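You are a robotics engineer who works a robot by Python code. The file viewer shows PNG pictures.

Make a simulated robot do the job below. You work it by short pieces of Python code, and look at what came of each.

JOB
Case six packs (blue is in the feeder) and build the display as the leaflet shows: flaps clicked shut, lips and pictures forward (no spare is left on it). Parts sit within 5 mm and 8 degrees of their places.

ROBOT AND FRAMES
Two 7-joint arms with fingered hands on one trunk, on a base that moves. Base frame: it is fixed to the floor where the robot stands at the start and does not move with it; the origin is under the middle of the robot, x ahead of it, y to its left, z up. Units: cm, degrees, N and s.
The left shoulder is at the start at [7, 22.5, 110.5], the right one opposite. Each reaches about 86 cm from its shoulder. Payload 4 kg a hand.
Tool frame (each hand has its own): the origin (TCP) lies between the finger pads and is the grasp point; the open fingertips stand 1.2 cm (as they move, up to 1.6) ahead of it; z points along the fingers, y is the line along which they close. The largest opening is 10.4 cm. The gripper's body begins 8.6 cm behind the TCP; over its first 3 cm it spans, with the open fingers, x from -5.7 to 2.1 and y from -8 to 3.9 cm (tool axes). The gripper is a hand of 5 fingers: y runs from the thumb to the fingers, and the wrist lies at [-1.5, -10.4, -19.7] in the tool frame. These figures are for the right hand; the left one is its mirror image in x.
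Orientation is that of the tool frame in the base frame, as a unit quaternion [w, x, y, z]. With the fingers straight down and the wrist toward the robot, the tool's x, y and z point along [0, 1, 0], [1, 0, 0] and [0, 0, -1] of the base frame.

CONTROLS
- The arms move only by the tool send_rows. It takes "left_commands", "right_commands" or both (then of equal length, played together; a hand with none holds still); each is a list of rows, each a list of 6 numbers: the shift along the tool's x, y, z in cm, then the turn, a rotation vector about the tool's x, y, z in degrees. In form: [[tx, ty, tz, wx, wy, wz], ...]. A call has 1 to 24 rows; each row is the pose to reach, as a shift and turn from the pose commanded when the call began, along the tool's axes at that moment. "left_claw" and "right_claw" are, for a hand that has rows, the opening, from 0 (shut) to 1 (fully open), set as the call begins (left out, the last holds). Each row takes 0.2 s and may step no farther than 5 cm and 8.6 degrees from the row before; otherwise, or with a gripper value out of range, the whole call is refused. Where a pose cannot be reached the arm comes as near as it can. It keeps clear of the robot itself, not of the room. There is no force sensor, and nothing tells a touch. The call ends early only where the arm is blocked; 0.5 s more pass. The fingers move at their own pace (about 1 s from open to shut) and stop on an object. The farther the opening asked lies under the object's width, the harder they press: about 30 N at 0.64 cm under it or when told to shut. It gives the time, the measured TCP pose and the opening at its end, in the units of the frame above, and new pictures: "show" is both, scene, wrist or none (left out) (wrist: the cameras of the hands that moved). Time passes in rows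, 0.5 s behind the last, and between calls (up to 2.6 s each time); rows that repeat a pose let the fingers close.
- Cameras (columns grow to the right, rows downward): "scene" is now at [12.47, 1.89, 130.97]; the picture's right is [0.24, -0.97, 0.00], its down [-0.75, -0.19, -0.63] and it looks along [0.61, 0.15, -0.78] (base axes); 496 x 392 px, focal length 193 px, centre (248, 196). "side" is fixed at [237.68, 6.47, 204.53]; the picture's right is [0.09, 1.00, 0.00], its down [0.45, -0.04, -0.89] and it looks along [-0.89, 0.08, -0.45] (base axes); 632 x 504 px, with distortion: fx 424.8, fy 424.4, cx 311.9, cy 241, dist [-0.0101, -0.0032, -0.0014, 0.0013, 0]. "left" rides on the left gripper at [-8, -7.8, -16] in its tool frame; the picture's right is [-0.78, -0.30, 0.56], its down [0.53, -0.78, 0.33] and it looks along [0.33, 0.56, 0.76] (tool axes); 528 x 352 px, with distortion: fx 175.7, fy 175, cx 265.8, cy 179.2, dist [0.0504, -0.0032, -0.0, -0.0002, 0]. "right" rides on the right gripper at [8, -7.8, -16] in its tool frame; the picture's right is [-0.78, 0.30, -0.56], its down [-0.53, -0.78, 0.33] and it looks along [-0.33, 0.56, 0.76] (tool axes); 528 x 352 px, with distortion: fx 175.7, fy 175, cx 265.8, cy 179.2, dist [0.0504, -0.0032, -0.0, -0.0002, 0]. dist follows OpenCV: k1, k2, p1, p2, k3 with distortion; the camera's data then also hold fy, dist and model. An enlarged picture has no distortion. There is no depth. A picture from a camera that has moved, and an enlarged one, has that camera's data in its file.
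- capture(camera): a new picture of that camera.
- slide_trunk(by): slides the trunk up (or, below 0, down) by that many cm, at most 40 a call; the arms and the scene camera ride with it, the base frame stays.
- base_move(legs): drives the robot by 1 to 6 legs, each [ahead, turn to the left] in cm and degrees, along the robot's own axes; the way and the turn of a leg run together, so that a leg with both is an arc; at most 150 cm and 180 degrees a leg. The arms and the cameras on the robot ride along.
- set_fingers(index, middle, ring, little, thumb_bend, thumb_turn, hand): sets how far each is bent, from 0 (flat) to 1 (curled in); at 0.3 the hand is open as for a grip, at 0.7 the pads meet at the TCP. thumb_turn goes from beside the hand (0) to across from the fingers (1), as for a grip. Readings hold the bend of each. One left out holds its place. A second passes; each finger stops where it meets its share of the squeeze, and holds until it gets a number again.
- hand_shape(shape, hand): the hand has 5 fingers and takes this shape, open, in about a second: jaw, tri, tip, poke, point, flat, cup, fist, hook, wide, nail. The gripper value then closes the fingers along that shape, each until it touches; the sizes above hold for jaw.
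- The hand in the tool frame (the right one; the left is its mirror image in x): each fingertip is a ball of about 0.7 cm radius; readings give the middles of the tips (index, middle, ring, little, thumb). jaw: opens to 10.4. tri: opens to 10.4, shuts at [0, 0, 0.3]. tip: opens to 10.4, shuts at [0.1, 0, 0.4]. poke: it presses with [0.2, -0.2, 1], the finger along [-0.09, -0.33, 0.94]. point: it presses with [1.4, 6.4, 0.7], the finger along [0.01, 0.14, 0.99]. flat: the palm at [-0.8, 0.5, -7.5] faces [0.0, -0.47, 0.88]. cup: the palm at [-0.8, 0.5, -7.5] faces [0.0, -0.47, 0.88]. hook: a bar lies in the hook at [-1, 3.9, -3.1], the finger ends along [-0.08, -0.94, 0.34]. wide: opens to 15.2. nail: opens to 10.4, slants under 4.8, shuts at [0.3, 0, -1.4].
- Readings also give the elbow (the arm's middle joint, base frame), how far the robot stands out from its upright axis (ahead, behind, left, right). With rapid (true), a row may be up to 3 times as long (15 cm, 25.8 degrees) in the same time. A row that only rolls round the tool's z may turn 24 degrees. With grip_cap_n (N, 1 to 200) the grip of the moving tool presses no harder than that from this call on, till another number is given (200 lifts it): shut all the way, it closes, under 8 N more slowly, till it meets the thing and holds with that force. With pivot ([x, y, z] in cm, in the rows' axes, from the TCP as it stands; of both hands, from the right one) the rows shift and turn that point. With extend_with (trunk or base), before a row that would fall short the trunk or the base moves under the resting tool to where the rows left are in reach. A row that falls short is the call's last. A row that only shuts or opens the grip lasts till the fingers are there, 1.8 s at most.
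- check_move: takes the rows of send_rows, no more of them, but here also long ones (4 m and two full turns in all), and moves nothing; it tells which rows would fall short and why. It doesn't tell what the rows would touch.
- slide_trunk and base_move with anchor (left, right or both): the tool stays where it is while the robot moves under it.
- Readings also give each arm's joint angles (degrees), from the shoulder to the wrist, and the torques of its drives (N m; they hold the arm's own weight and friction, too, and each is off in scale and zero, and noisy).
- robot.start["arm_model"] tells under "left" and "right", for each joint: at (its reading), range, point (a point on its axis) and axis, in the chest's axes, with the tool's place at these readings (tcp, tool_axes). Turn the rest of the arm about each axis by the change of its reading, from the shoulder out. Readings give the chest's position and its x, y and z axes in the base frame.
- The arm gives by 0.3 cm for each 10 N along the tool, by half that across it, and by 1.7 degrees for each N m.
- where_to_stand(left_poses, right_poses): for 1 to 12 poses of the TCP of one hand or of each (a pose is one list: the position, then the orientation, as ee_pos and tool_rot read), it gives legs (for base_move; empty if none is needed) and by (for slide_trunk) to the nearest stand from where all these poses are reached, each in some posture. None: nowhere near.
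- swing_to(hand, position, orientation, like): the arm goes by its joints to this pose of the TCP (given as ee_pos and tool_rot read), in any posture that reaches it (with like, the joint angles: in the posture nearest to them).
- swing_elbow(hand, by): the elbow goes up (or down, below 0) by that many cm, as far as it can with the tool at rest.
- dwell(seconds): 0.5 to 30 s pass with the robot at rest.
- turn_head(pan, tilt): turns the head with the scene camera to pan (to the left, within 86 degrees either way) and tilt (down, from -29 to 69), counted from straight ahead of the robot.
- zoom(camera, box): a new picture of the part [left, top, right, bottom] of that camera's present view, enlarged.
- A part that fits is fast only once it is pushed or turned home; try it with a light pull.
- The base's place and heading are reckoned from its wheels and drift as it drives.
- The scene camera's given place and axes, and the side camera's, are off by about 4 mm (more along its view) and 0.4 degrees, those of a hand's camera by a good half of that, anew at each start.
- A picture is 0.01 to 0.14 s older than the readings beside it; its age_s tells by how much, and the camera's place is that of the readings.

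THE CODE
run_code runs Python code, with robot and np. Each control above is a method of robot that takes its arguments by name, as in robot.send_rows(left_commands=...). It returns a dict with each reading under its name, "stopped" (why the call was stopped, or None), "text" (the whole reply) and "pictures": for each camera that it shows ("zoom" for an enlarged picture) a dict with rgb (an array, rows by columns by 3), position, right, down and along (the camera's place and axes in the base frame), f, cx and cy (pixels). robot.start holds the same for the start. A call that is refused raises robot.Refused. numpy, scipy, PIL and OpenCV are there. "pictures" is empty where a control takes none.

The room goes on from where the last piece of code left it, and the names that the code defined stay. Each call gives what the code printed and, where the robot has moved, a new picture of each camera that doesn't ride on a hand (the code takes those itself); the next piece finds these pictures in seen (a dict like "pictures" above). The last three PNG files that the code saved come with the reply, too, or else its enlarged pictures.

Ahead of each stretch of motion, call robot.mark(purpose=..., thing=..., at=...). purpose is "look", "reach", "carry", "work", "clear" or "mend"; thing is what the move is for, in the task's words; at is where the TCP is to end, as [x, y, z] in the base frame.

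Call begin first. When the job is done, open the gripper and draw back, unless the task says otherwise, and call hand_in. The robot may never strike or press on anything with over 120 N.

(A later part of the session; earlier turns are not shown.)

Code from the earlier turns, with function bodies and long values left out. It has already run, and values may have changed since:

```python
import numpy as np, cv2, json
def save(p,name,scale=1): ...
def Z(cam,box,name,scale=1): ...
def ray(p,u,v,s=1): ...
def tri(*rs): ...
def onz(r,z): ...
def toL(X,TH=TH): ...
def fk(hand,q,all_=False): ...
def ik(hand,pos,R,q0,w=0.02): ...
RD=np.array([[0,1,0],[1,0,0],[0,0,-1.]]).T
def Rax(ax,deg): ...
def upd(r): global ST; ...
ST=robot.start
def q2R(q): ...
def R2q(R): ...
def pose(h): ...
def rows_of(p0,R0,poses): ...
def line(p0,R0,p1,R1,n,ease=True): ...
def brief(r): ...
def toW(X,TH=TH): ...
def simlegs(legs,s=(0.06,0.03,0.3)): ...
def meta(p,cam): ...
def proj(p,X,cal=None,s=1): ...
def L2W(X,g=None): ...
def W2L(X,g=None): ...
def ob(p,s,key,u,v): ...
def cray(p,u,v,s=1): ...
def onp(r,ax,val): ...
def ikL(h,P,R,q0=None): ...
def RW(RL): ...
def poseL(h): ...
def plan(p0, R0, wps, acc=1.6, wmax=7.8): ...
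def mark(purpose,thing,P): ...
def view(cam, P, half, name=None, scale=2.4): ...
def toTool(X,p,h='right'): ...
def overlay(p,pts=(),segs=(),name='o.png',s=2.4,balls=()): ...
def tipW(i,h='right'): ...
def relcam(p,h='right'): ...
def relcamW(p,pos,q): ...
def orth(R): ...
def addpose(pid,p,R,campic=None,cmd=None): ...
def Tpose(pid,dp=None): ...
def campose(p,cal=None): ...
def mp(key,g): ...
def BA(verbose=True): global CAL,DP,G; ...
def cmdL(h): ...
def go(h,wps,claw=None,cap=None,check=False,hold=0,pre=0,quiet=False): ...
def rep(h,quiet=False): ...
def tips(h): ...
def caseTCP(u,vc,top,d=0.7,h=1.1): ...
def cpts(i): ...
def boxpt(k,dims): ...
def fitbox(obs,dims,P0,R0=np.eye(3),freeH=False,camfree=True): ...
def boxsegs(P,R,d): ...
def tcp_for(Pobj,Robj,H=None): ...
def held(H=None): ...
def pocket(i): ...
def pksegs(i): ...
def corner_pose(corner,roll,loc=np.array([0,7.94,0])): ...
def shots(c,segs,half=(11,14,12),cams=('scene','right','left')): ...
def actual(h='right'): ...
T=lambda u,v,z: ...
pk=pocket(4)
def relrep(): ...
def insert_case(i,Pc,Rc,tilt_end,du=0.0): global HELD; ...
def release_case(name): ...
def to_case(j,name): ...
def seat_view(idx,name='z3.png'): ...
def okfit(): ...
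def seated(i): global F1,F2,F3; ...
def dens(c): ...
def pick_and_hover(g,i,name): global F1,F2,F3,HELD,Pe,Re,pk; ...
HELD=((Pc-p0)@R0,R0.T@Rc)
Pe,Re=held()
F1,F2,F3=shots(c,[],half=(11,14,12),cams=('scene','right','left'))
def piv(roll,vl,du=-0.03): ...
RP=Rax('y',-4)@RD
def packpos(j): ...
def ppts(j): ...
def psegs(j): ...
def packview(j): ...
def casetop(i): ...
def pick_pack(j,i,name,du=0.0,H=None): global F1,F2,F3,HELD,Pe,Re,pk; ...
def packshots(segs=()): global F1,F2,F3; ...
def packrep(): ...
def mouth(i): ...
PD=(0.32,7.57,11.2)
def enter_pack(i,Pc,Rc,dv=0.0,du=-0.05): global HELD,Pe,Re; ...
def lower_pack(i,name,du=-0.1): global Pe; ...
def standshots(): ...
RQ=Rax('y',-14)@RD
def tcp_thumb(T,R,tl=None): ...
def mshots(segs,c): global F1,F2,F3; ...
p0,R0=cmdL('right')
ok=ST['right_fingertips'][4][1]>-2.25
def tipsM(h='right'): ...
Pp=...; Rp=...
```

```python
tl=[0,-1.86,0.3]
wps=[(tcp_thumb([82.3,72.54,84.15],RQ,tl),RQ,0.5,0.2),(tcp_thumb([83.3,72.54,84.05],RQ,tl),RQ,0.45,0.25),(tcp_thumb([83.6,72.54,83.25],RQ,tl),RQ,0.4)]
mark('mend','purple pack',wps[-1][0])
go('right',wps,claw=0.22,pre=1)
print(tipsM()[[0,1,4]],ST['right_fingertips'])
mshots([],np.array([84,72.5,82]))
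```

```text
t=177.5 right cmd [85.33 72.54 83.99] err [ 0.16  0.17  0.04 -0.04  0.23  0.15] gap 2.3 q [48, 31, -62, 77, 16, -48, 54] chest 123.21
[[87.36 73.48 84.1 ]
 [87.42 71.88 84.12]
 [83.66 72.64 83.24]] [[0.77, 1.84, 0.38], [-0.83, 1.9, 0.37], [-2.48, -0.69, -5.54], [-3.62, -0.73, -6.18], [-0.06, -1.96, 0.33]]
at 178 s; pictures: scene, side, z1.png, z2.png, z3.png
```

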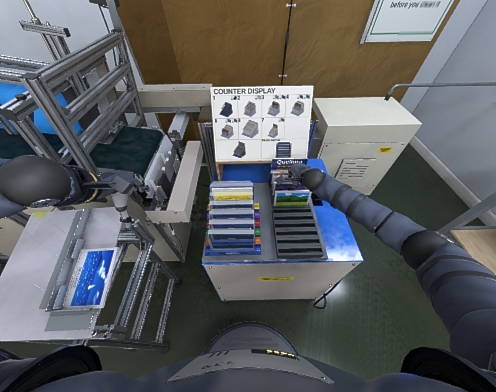

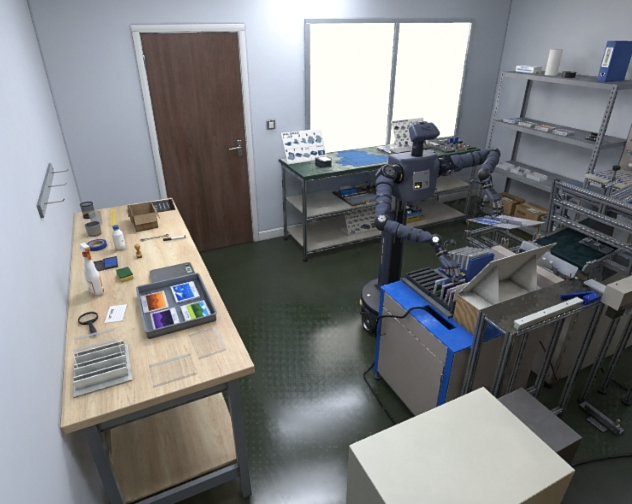

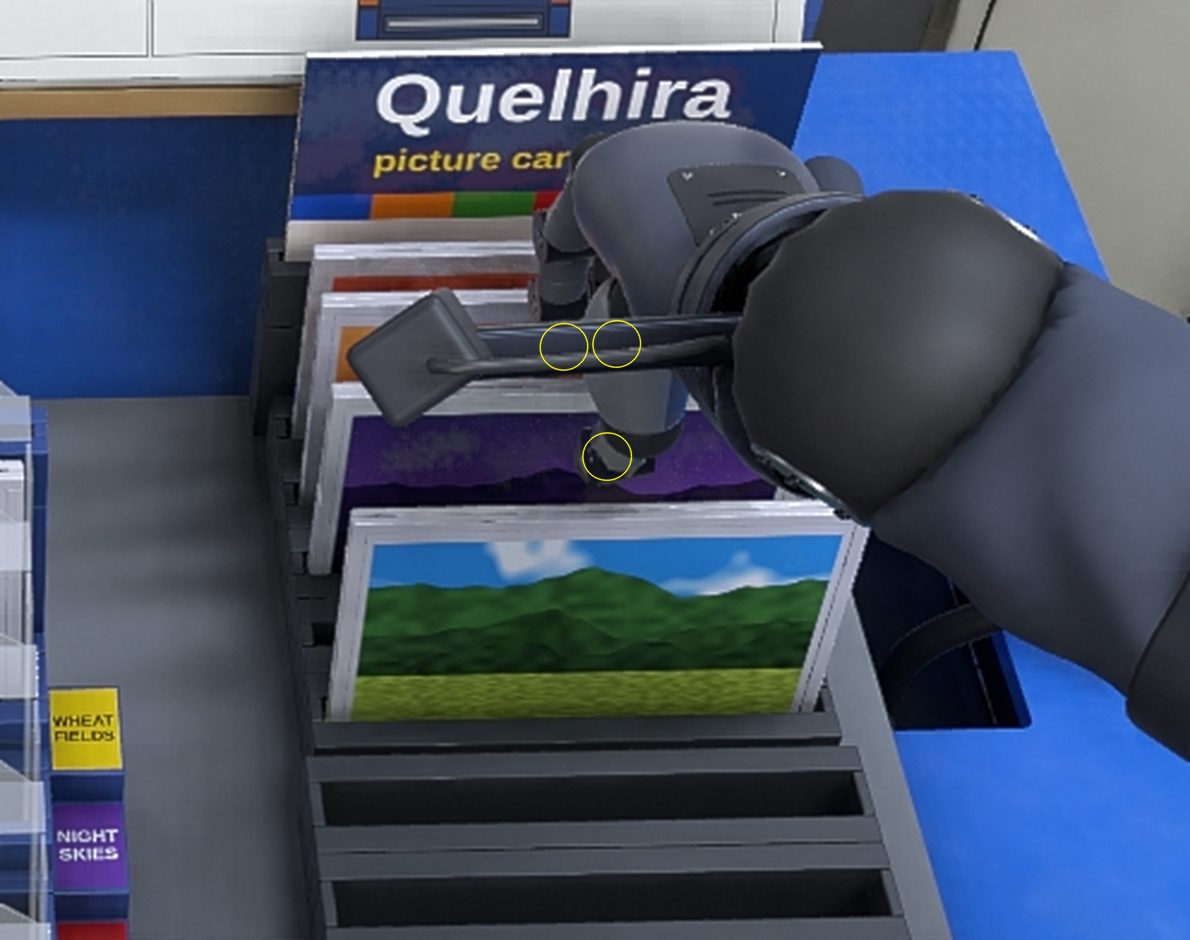

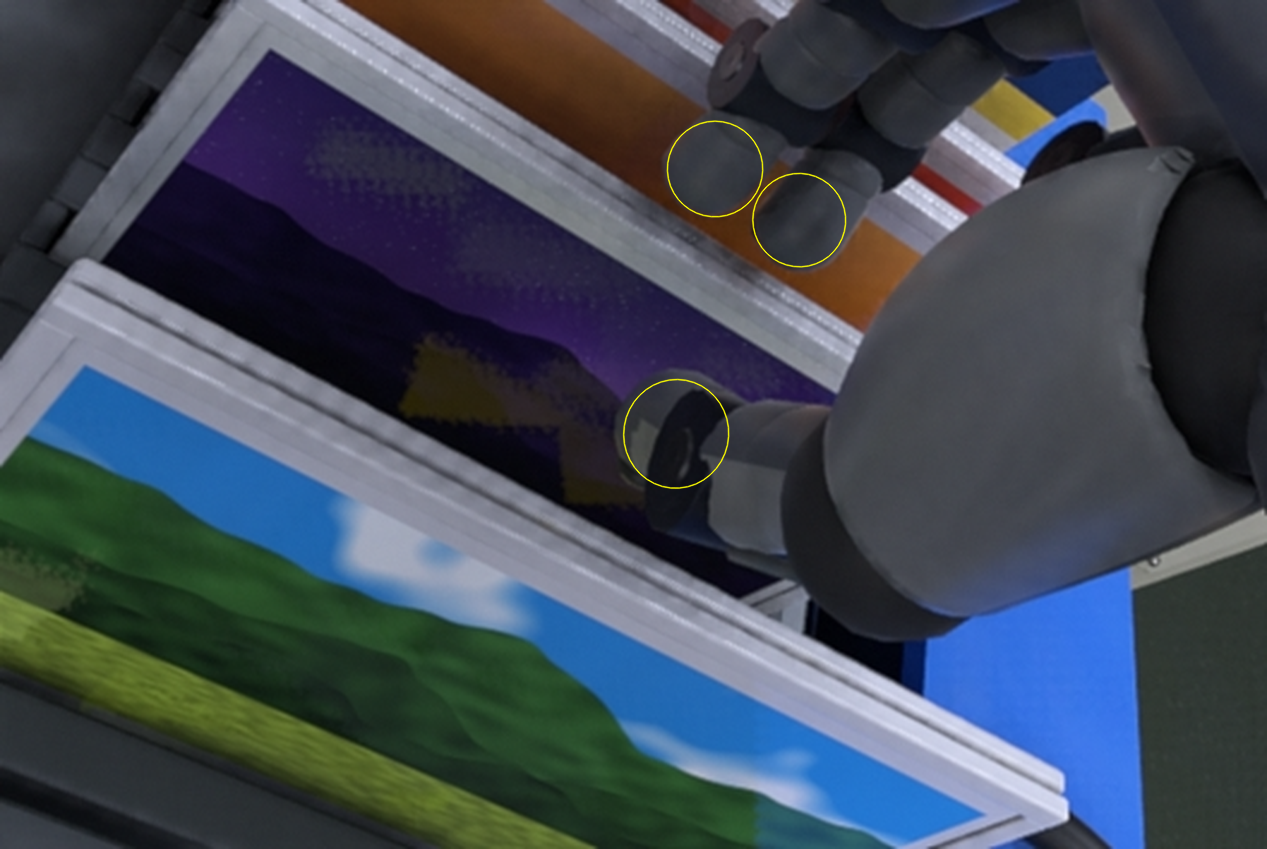

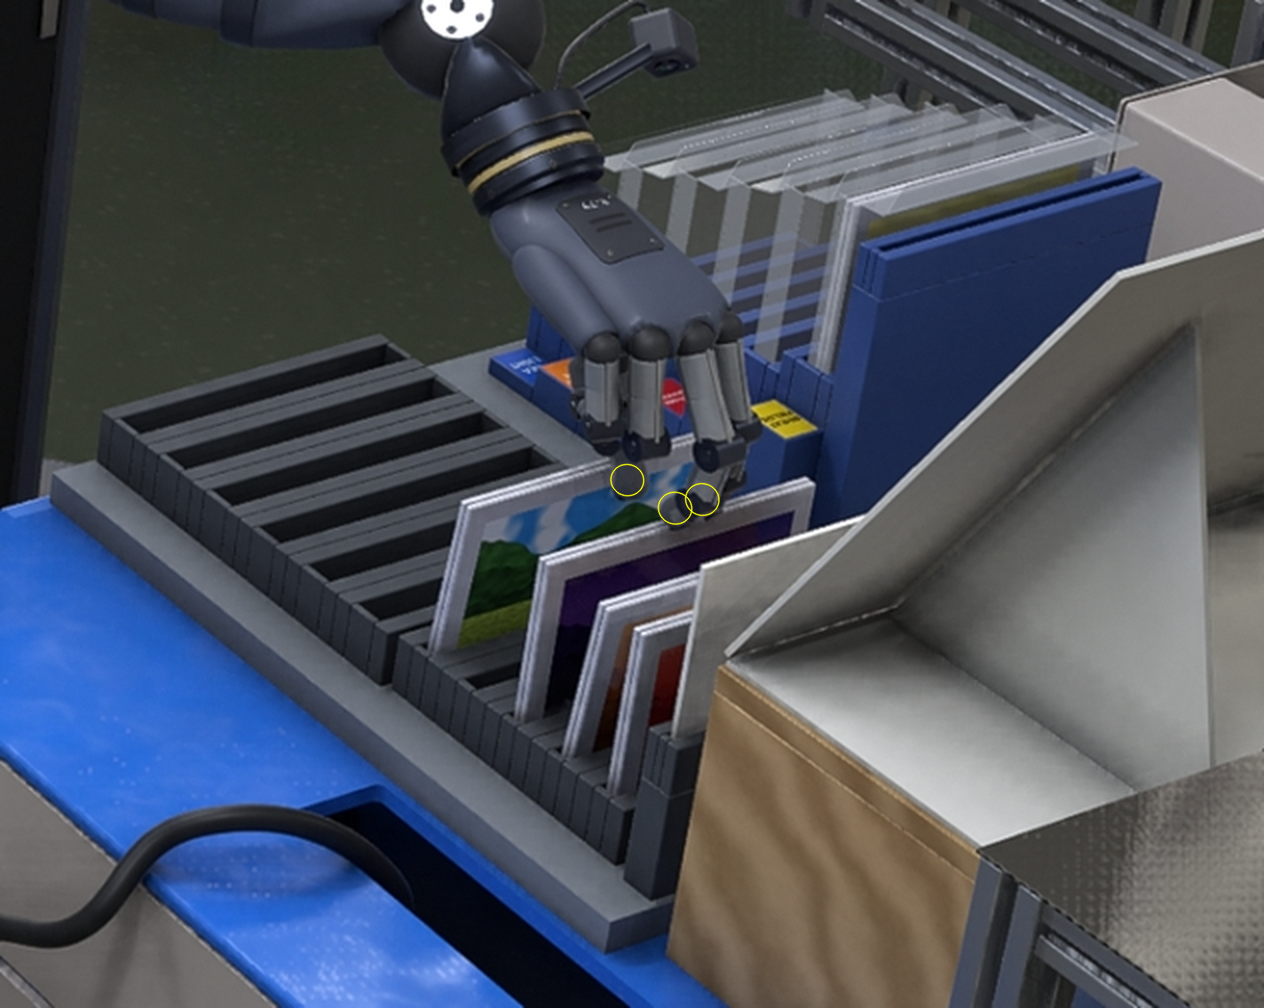

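```python
print('purple',onp(cray(F3,540,560,2),2,82.87),onp(cray(F3,811,480,2),2,82.87),onp(cray(F1,333,388,2.4),2,82.87))
print('orange',onp(cray(F3,602,603,2),2,82.87),onp(cray(F1,320,298,2.4),2,82.87))
def sep():
    t=np.array(ST['right_fingertips']); return round((t[0,1]+t[1,1])/2-t[4,1],2), t[[0,1,4]].tolist()
DEP=0.95
gp=packpos(2)+[-0.15,0,-DEP]
mark('reach','purple pack',gp)
go('right',[(gp+[0,0,2.1],Rax('y',-8)@RD,0.7,0.5),(gp,RP,0.6)],claw=0.15)
print(sep(),tipsM()[[0,1,4]])
go('right',[],claw=0,cap=12,hold=3)
print(sep(),tipsM()[[0,1,4]])
mshots([],packpos(2))
```

```text
purple [86.59 64.96 82.87] [86.74 80.29 82.87] [86.8  80.19 82.87]
orange [90.4  65.11 82.87] [90.69 80.19 82.87]
t=179.5 right cmd [86.61 72.54 81.92] err [ 0.2   0.15 -0.01 -0.2   0.08  0.16] gap 1.46 q [54, 25, -63, 63, 30, -50, 42] chest 123.11
(np.float64(2.82), [[0.72, 1.5, 0.35], [-0.92, 1.12, 0.24], [0.05, -1.51, 0.26]]) [[88.33 73.41 81.66]
 [87.95 71.77 81.75]
 [85.32 72.73 81.55]]
t=181.5 right cmd [86.61 72.54 81.92] err [ 0.24  0.1  -0.03 -0.14  0.4   0.17] gap 0.27 q [54, 25, -63, 62, 31, -50, 42] chest 123.22
(np.float64(1.75), [[0.84, 0.84, 0.4], [-0.9, 0.8, 0.41], [-0.04, -0.93, 0.31]]) [[87.72 73.48 81.54]
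 [87.68 71.74 81.53]
 [85.95 72.6  81.52]]
at 181 s; pictures: scene, side, z1.png, z2.png, z3.png
```

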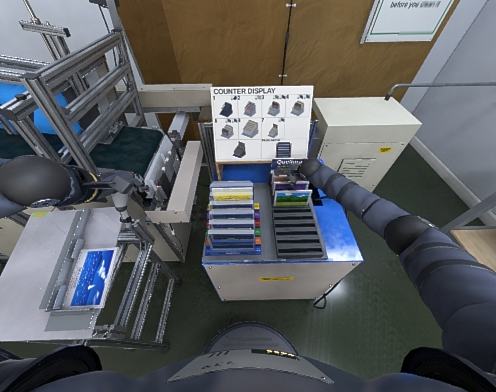

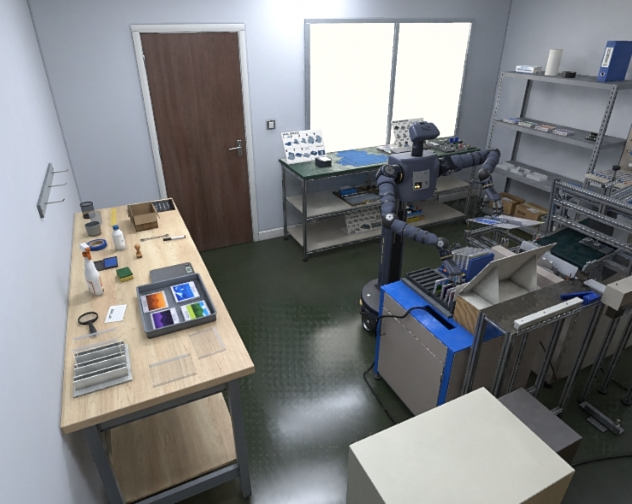

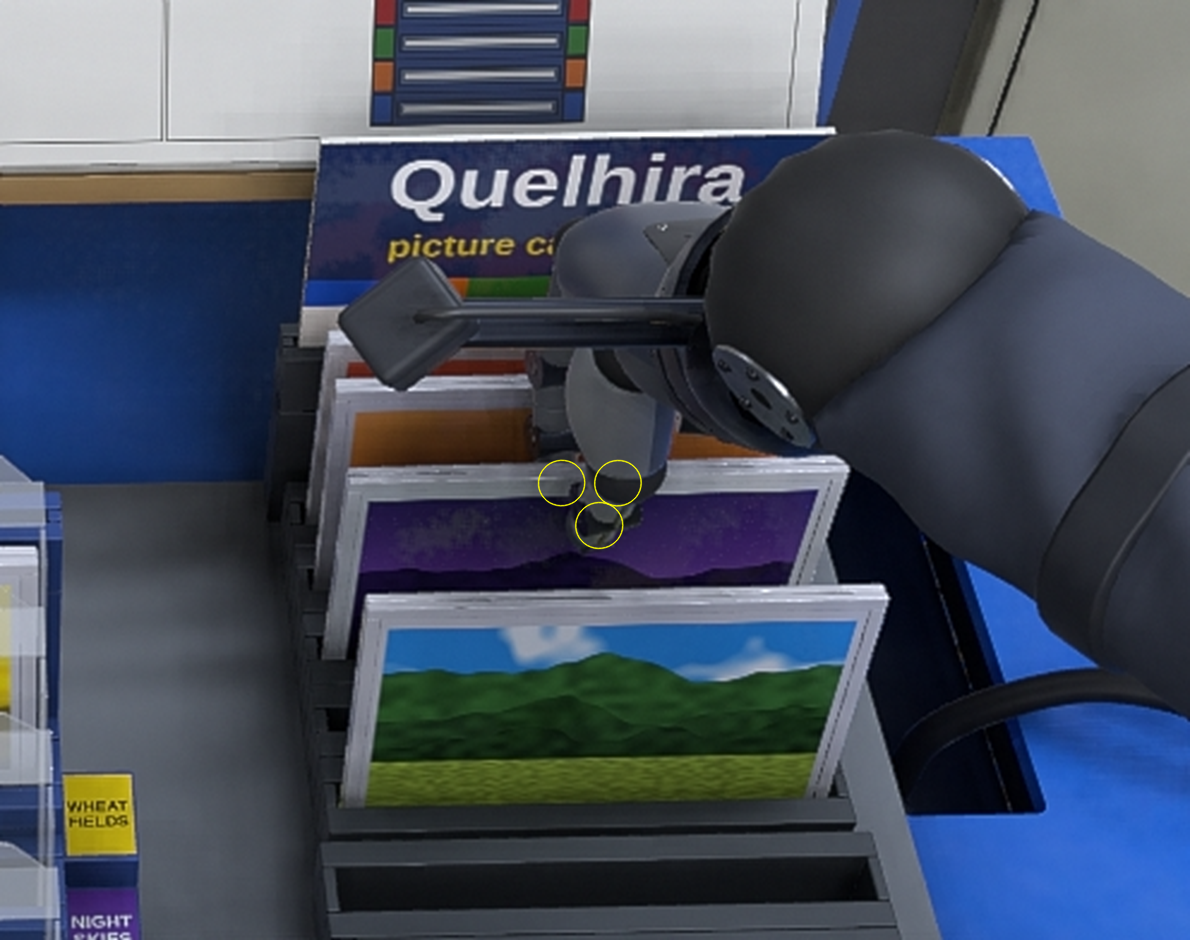

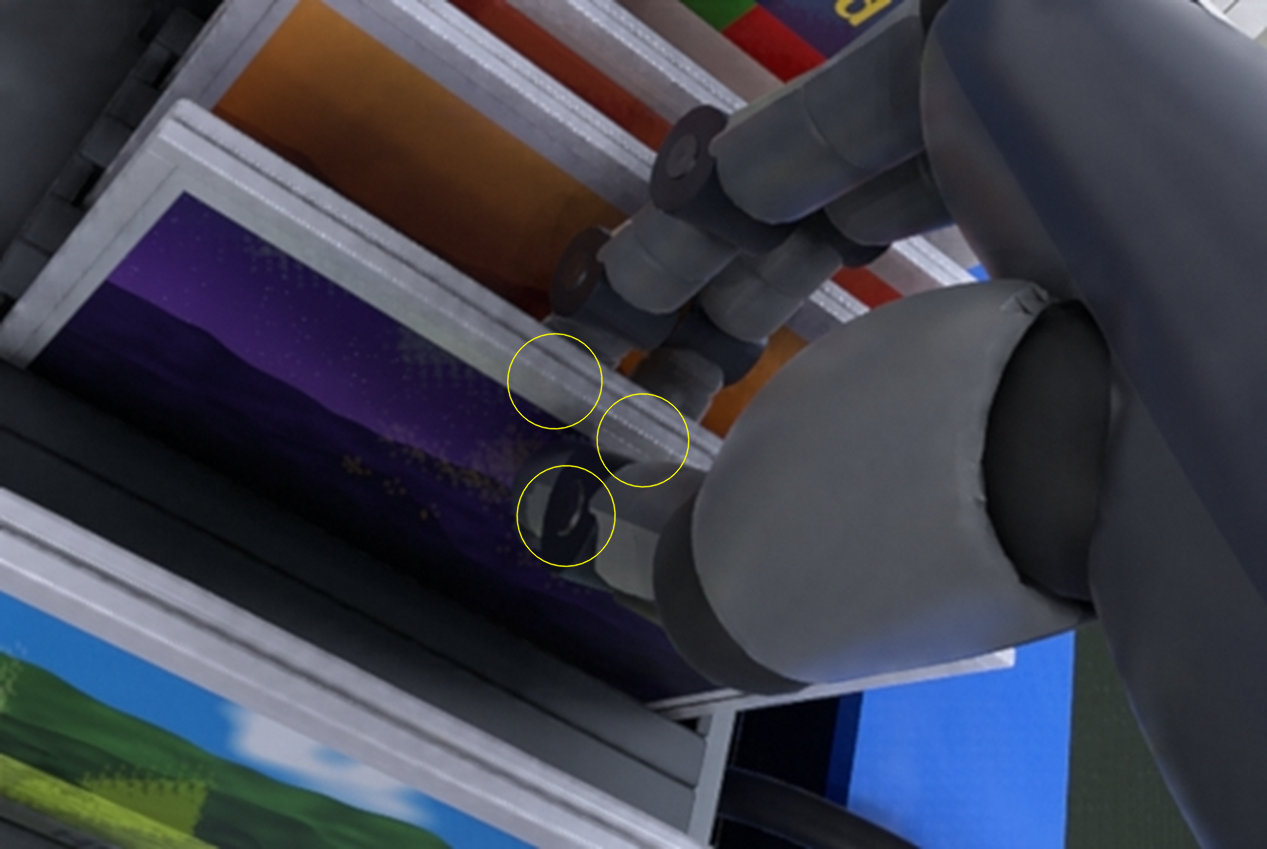

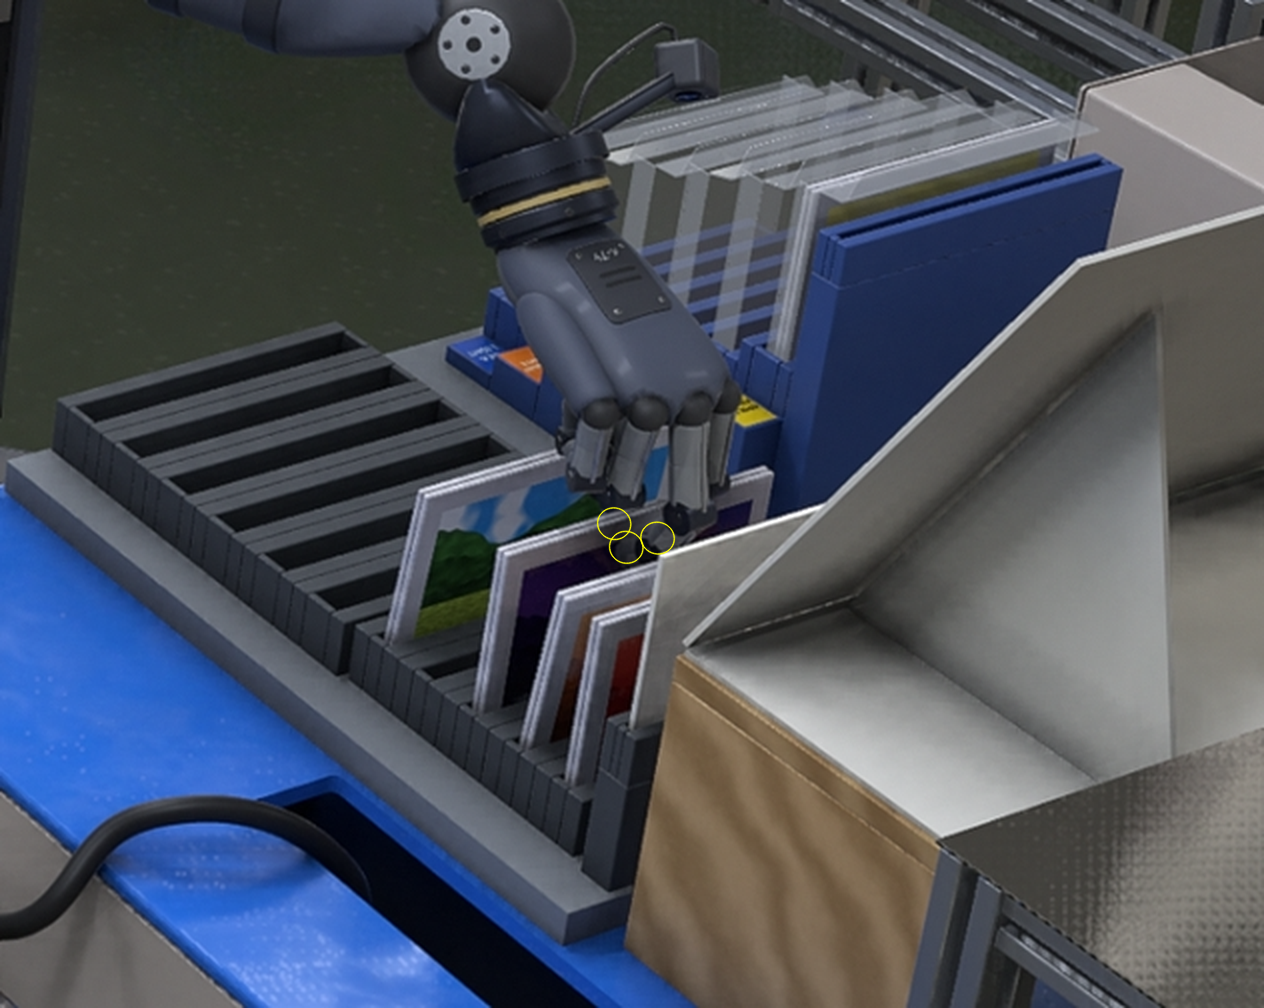

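```python
def carry_pack(j,i,name,gp,top):
    global HELD,pk,Pe,Re
    HELD=((top-[0,0,PD[2]]-gp)@RP,RP.T); pk=casetop(i)
    Pt,Rt=tcp_for(pk+[-0.2,0,2.4],np.eye(3)); print(Pt)
    mark('carry',name,Pt+[0,0,-10.8])
    go('right',[(gp+[0,0,2.0],RP,1.0)],quiet=True)
    s=sep(); print(s,ST['right_finger_gap'])
    if s[0]<1.5: print('lost'); return
    zl=gp[2]+13.7
    wps=[(np.array([gp[0],gp[1],zl]),RP,2.6,1.2),(np.array([min(gp[0],Pt[0]+4),79,Pt[2]+1.2]),Rt,3.2,3),(Pt+[0,-2.5,0.8],Rt,3.2,2),(Pt,Rt,1.5)]
    if go('right',wps,check=True): go('right',wps,hold=1)
    print(sep())
    Pe,Re=held(); packshots()
carry_pack(2,4,'purple pack',gp,packpos(2)+[-0.1,0,0])
```

```text
[ 73.72  97.79 101.81]
(np.float64(1.75), [[0.84, 0.84, 0.4], [-0.9, 0.8, 0.41], [-0.04, -0.93, 0.31]]) 0.27
17 rows; every row is in reach
t=186.5 right cmd [ 73.72  97.79 101.81] err [ 0.24  0.1  -0.13 -0.14  0.4   0.17] gap 0.26 q [68, 5, -69, 91, 28, -96, 68] chest 123.27
(np.float64(1.67), [[0.84, 0.84, 0.4], [-0.9, 0.8, 0.41], [-0.13, -0.85, 0.29]])
at 186 s; pictures: scene, side, z1.png, z2.png, z3.png
```

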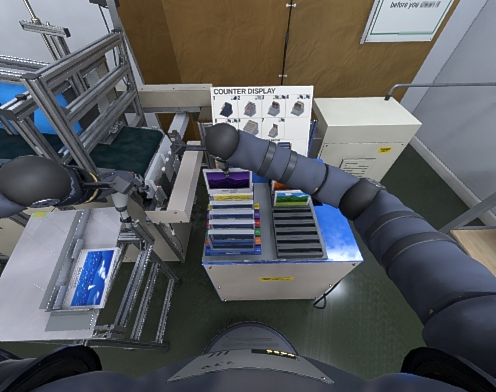

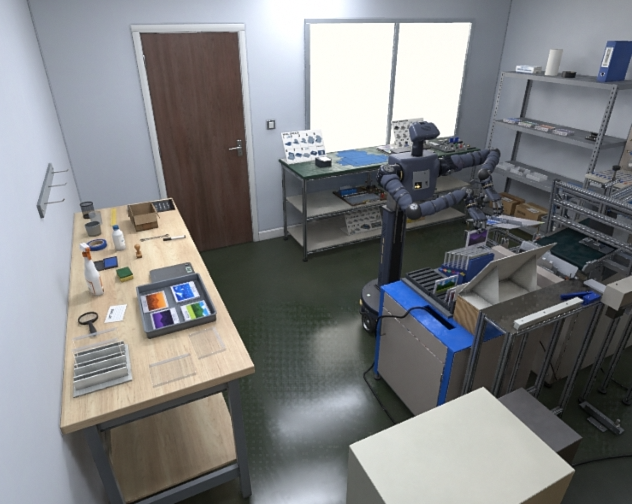

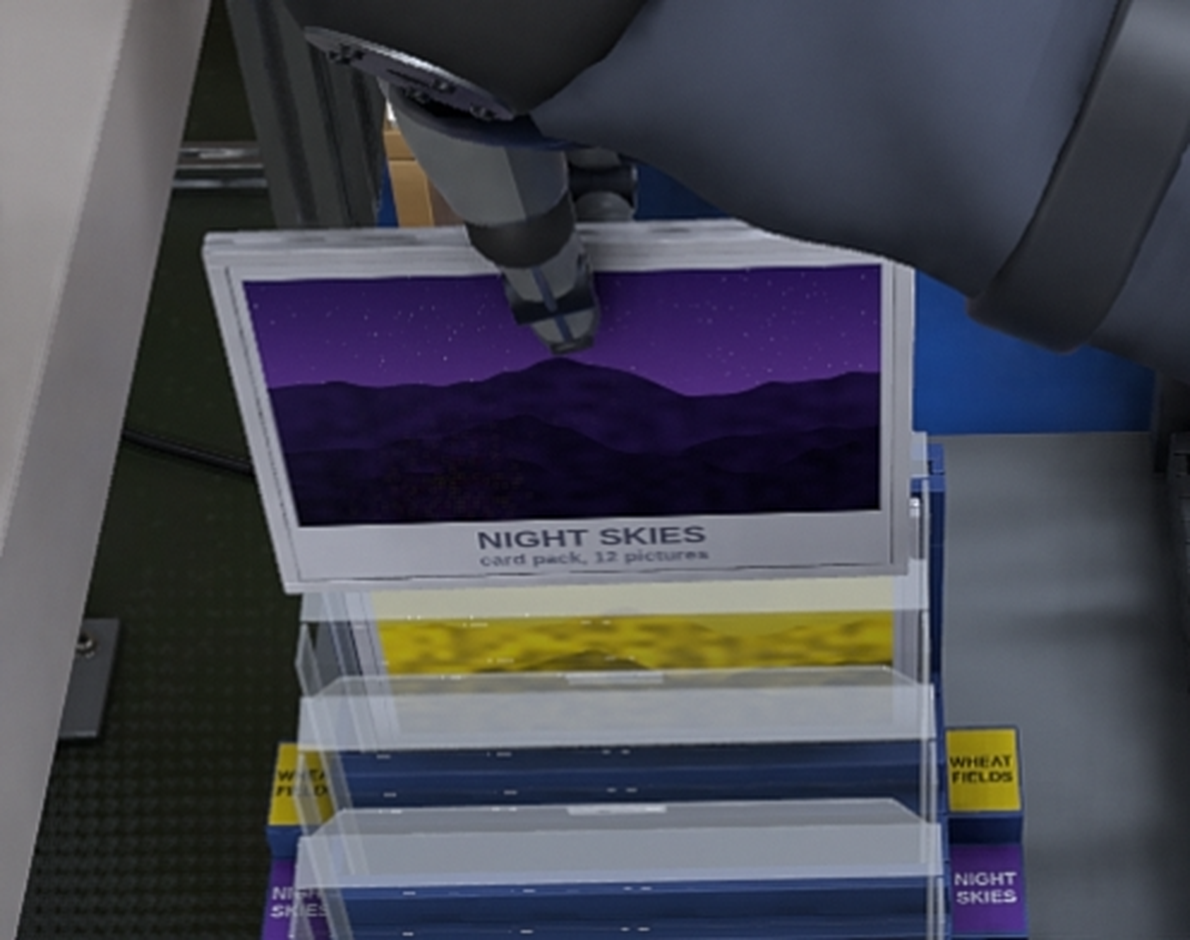

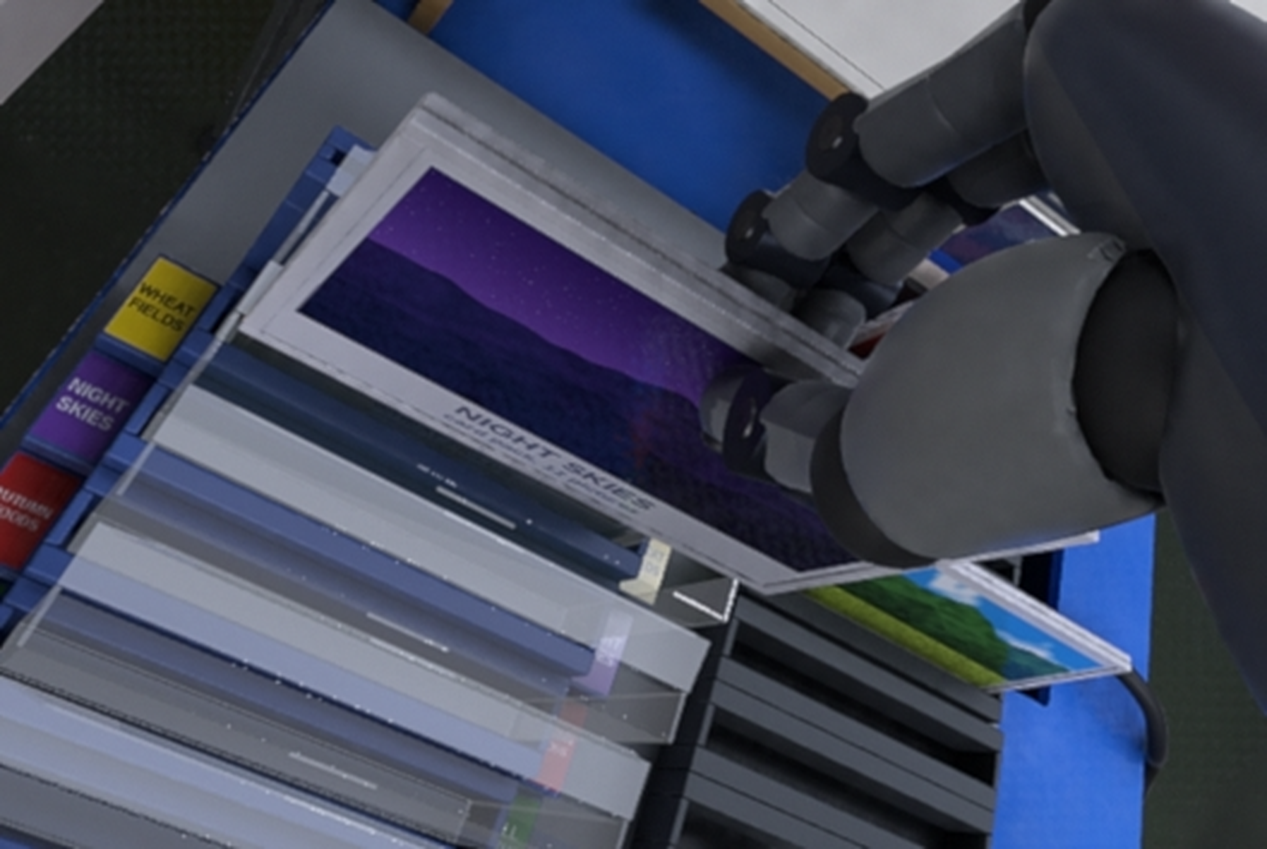

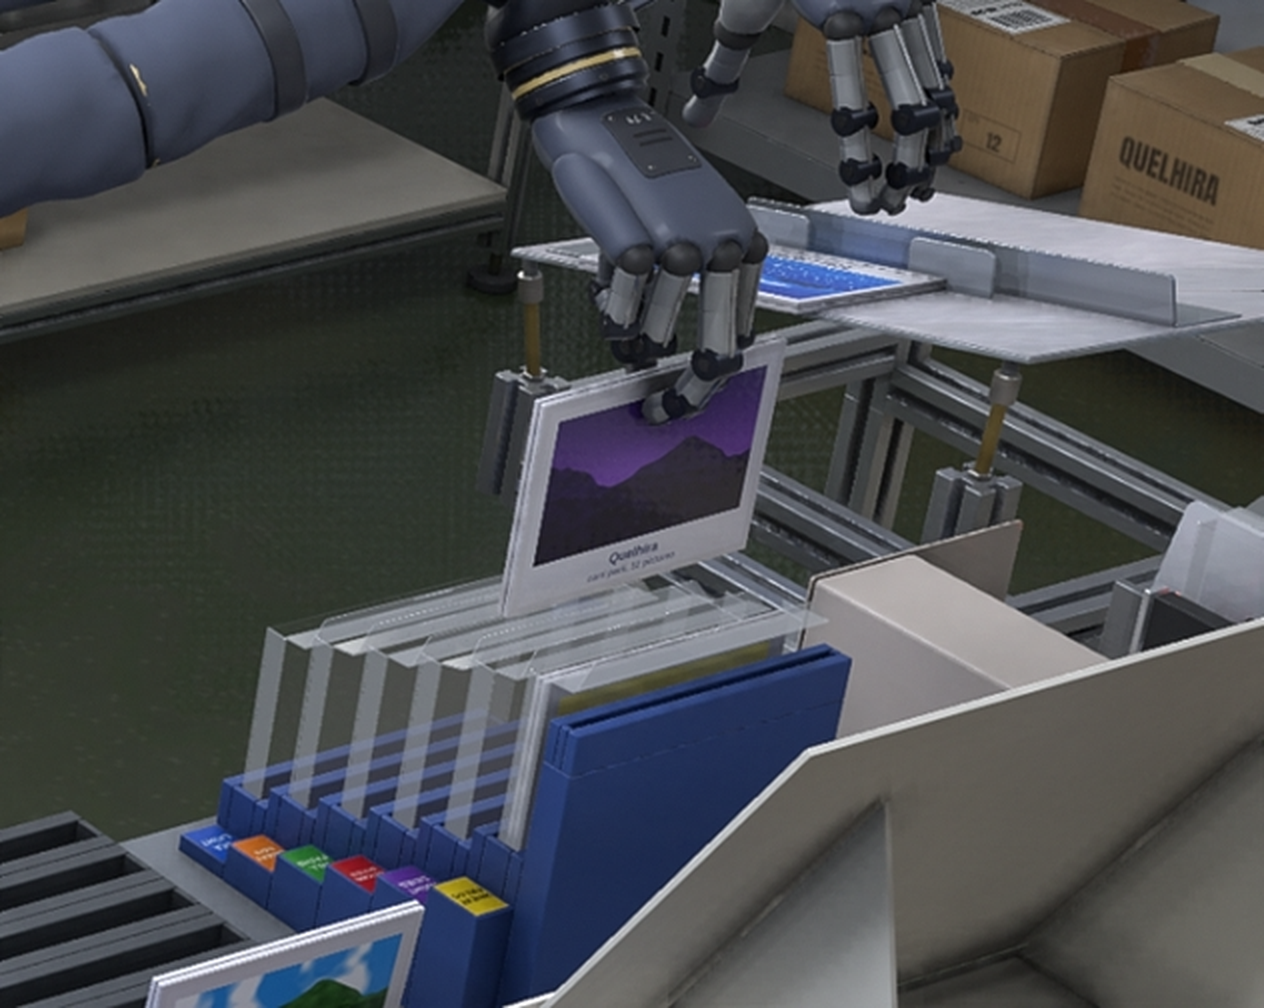

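```python
Pc,Rc=fitbox([(F1,2.4,{'tBL':(205,232),'tFL':(203,250),'bFL':(286,593),'bFR':(908,574)}),
 (F2,2.4,{'tBL':(431,92),'tFL':(412,117),'bFL':(240,331),'bFR':(768,594)}),
 (F3,2,{'tBR':(543,404),'tFR':(535,399),'tBL':(787,339),'bBR':(508,616),'bBL':(745,548)})],PD,Pe); packrep()
segs=boxsegs(Pc,Rc,PD)+mouth(4)
overlay(F1,segs=segs,name='z1.png'); overlay(F2,segs=segs,name='z2.png'); overlay(view('left',Pe+[0,0,2.5],12),segs=segs,name='z3.png')
```

```text
bottom [73.75 97.99 91.75] rot [0.26 0.21 1.07] H 11.2 sd [  0.03   0.02   0.03   0.12   0.2    0.17 100.  ] res [0, -1, -1, 1, 0, 0, 0, 0, 0, -1, 0, 2, 0, -1, -1, 0, 1, 0, 0, 0, 0, 0, -1, 1, -1, 0]
euler [0.26 0.21 1.07] corners rel mouth [-0.36  7.76  2.63] [-0.08 -7.37  2.56] top [-0.18  0.14 13.79]
at 186 s; pictures: z1.png, z2.png, z3.png
```

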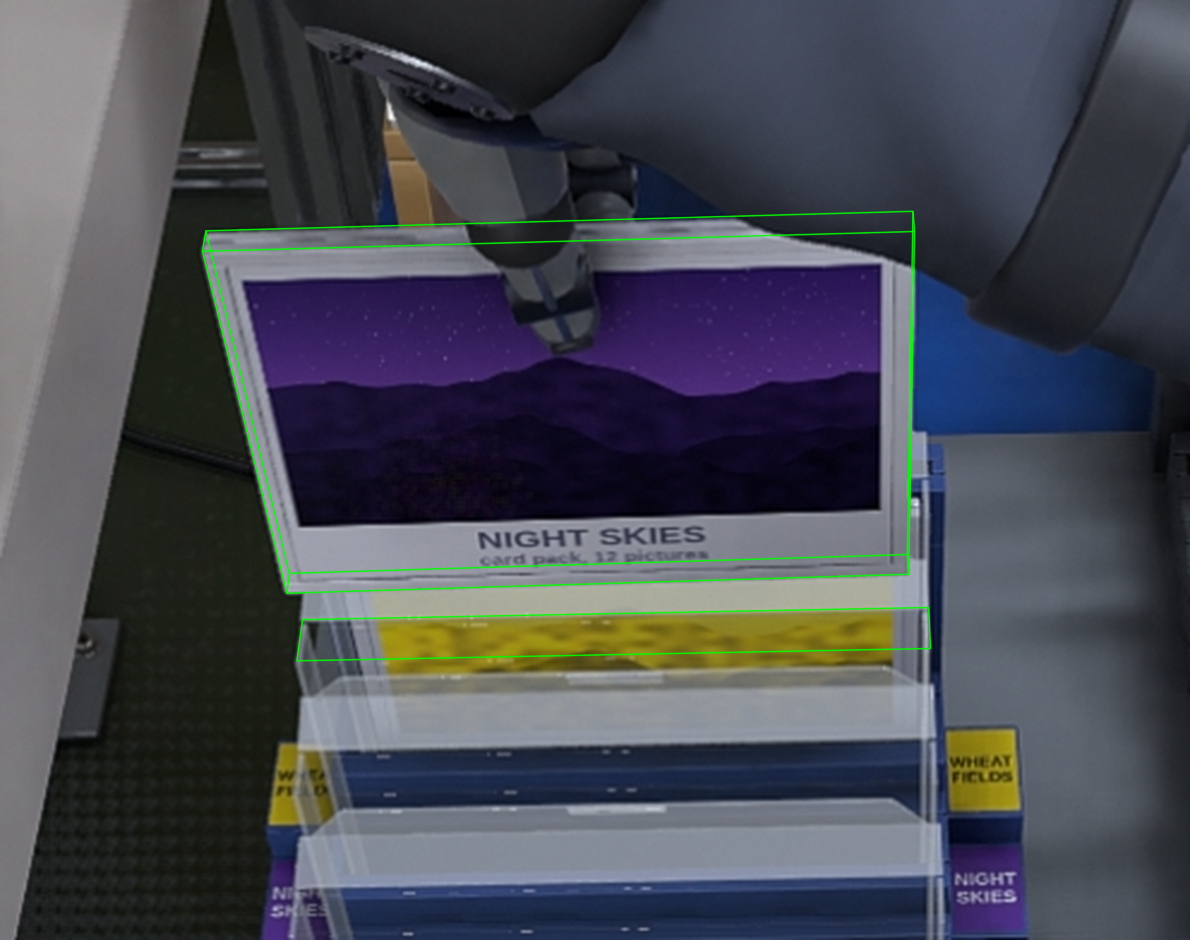

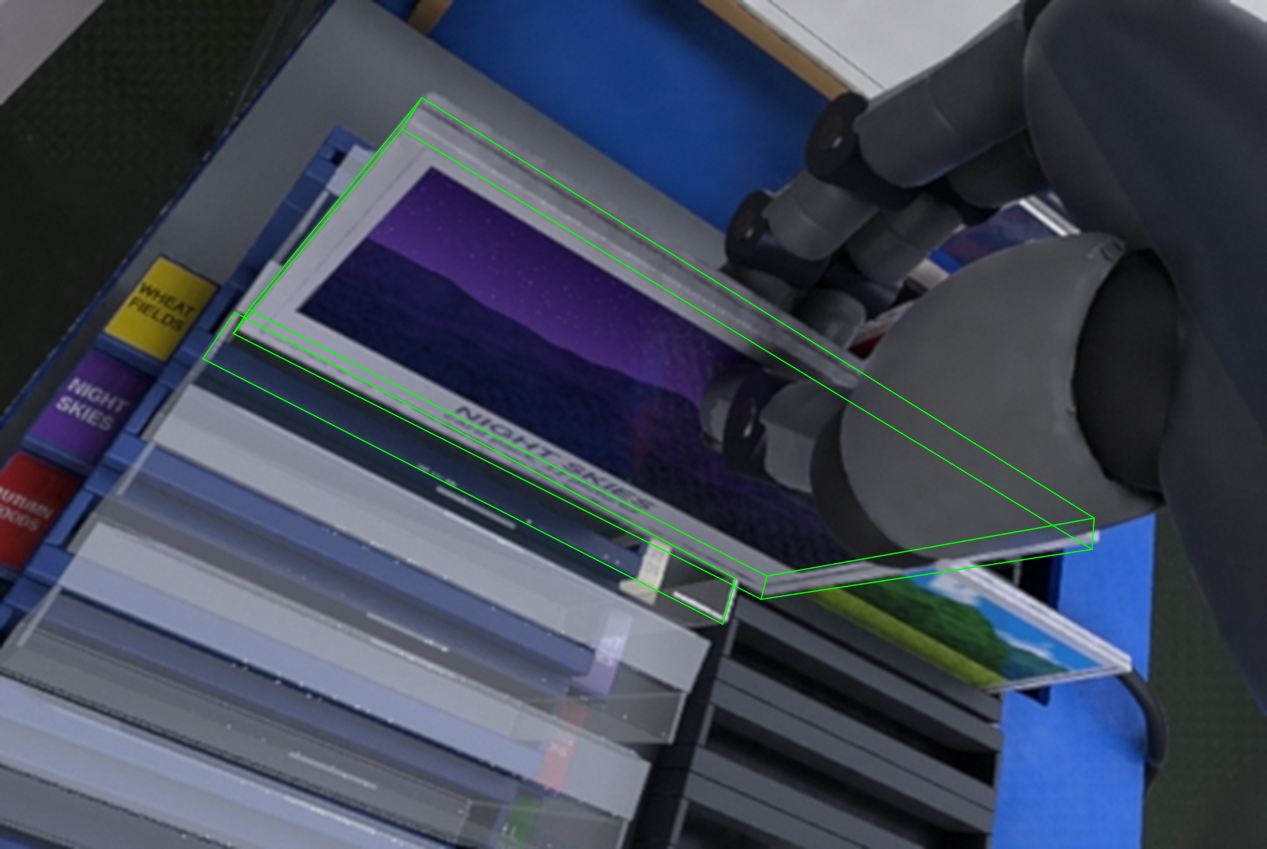

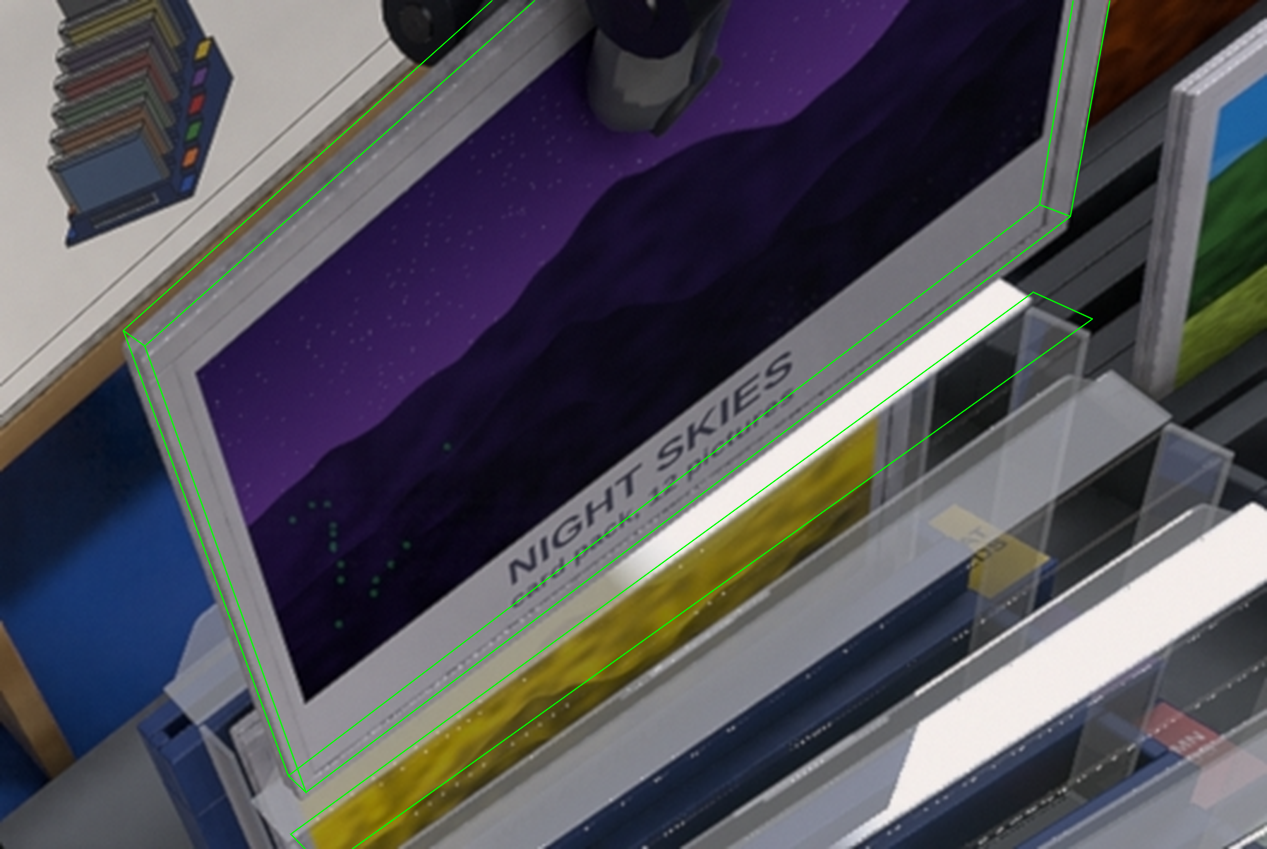

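```python
enter_pack(4,Pc,Rc,dv=0.04,du=-0.03); print(sep())
```

```text
t=188.2 right cmd [73.91 97.73 98.53] err [ 0.21  0.17 -0.13  0.11 -0.12  0.09] gap 0.2 q [65, 5, -71, 90, 24, -93, 70] chest 123.27
(np.float64(1.72), [[0.78, 0.75, 0.38], [-0.89, 0.66, 0.34], [0.03, -1.01, 0.26]])
at 188 s; pictures: scene, side, z1.png, z2.png, z3.png
```

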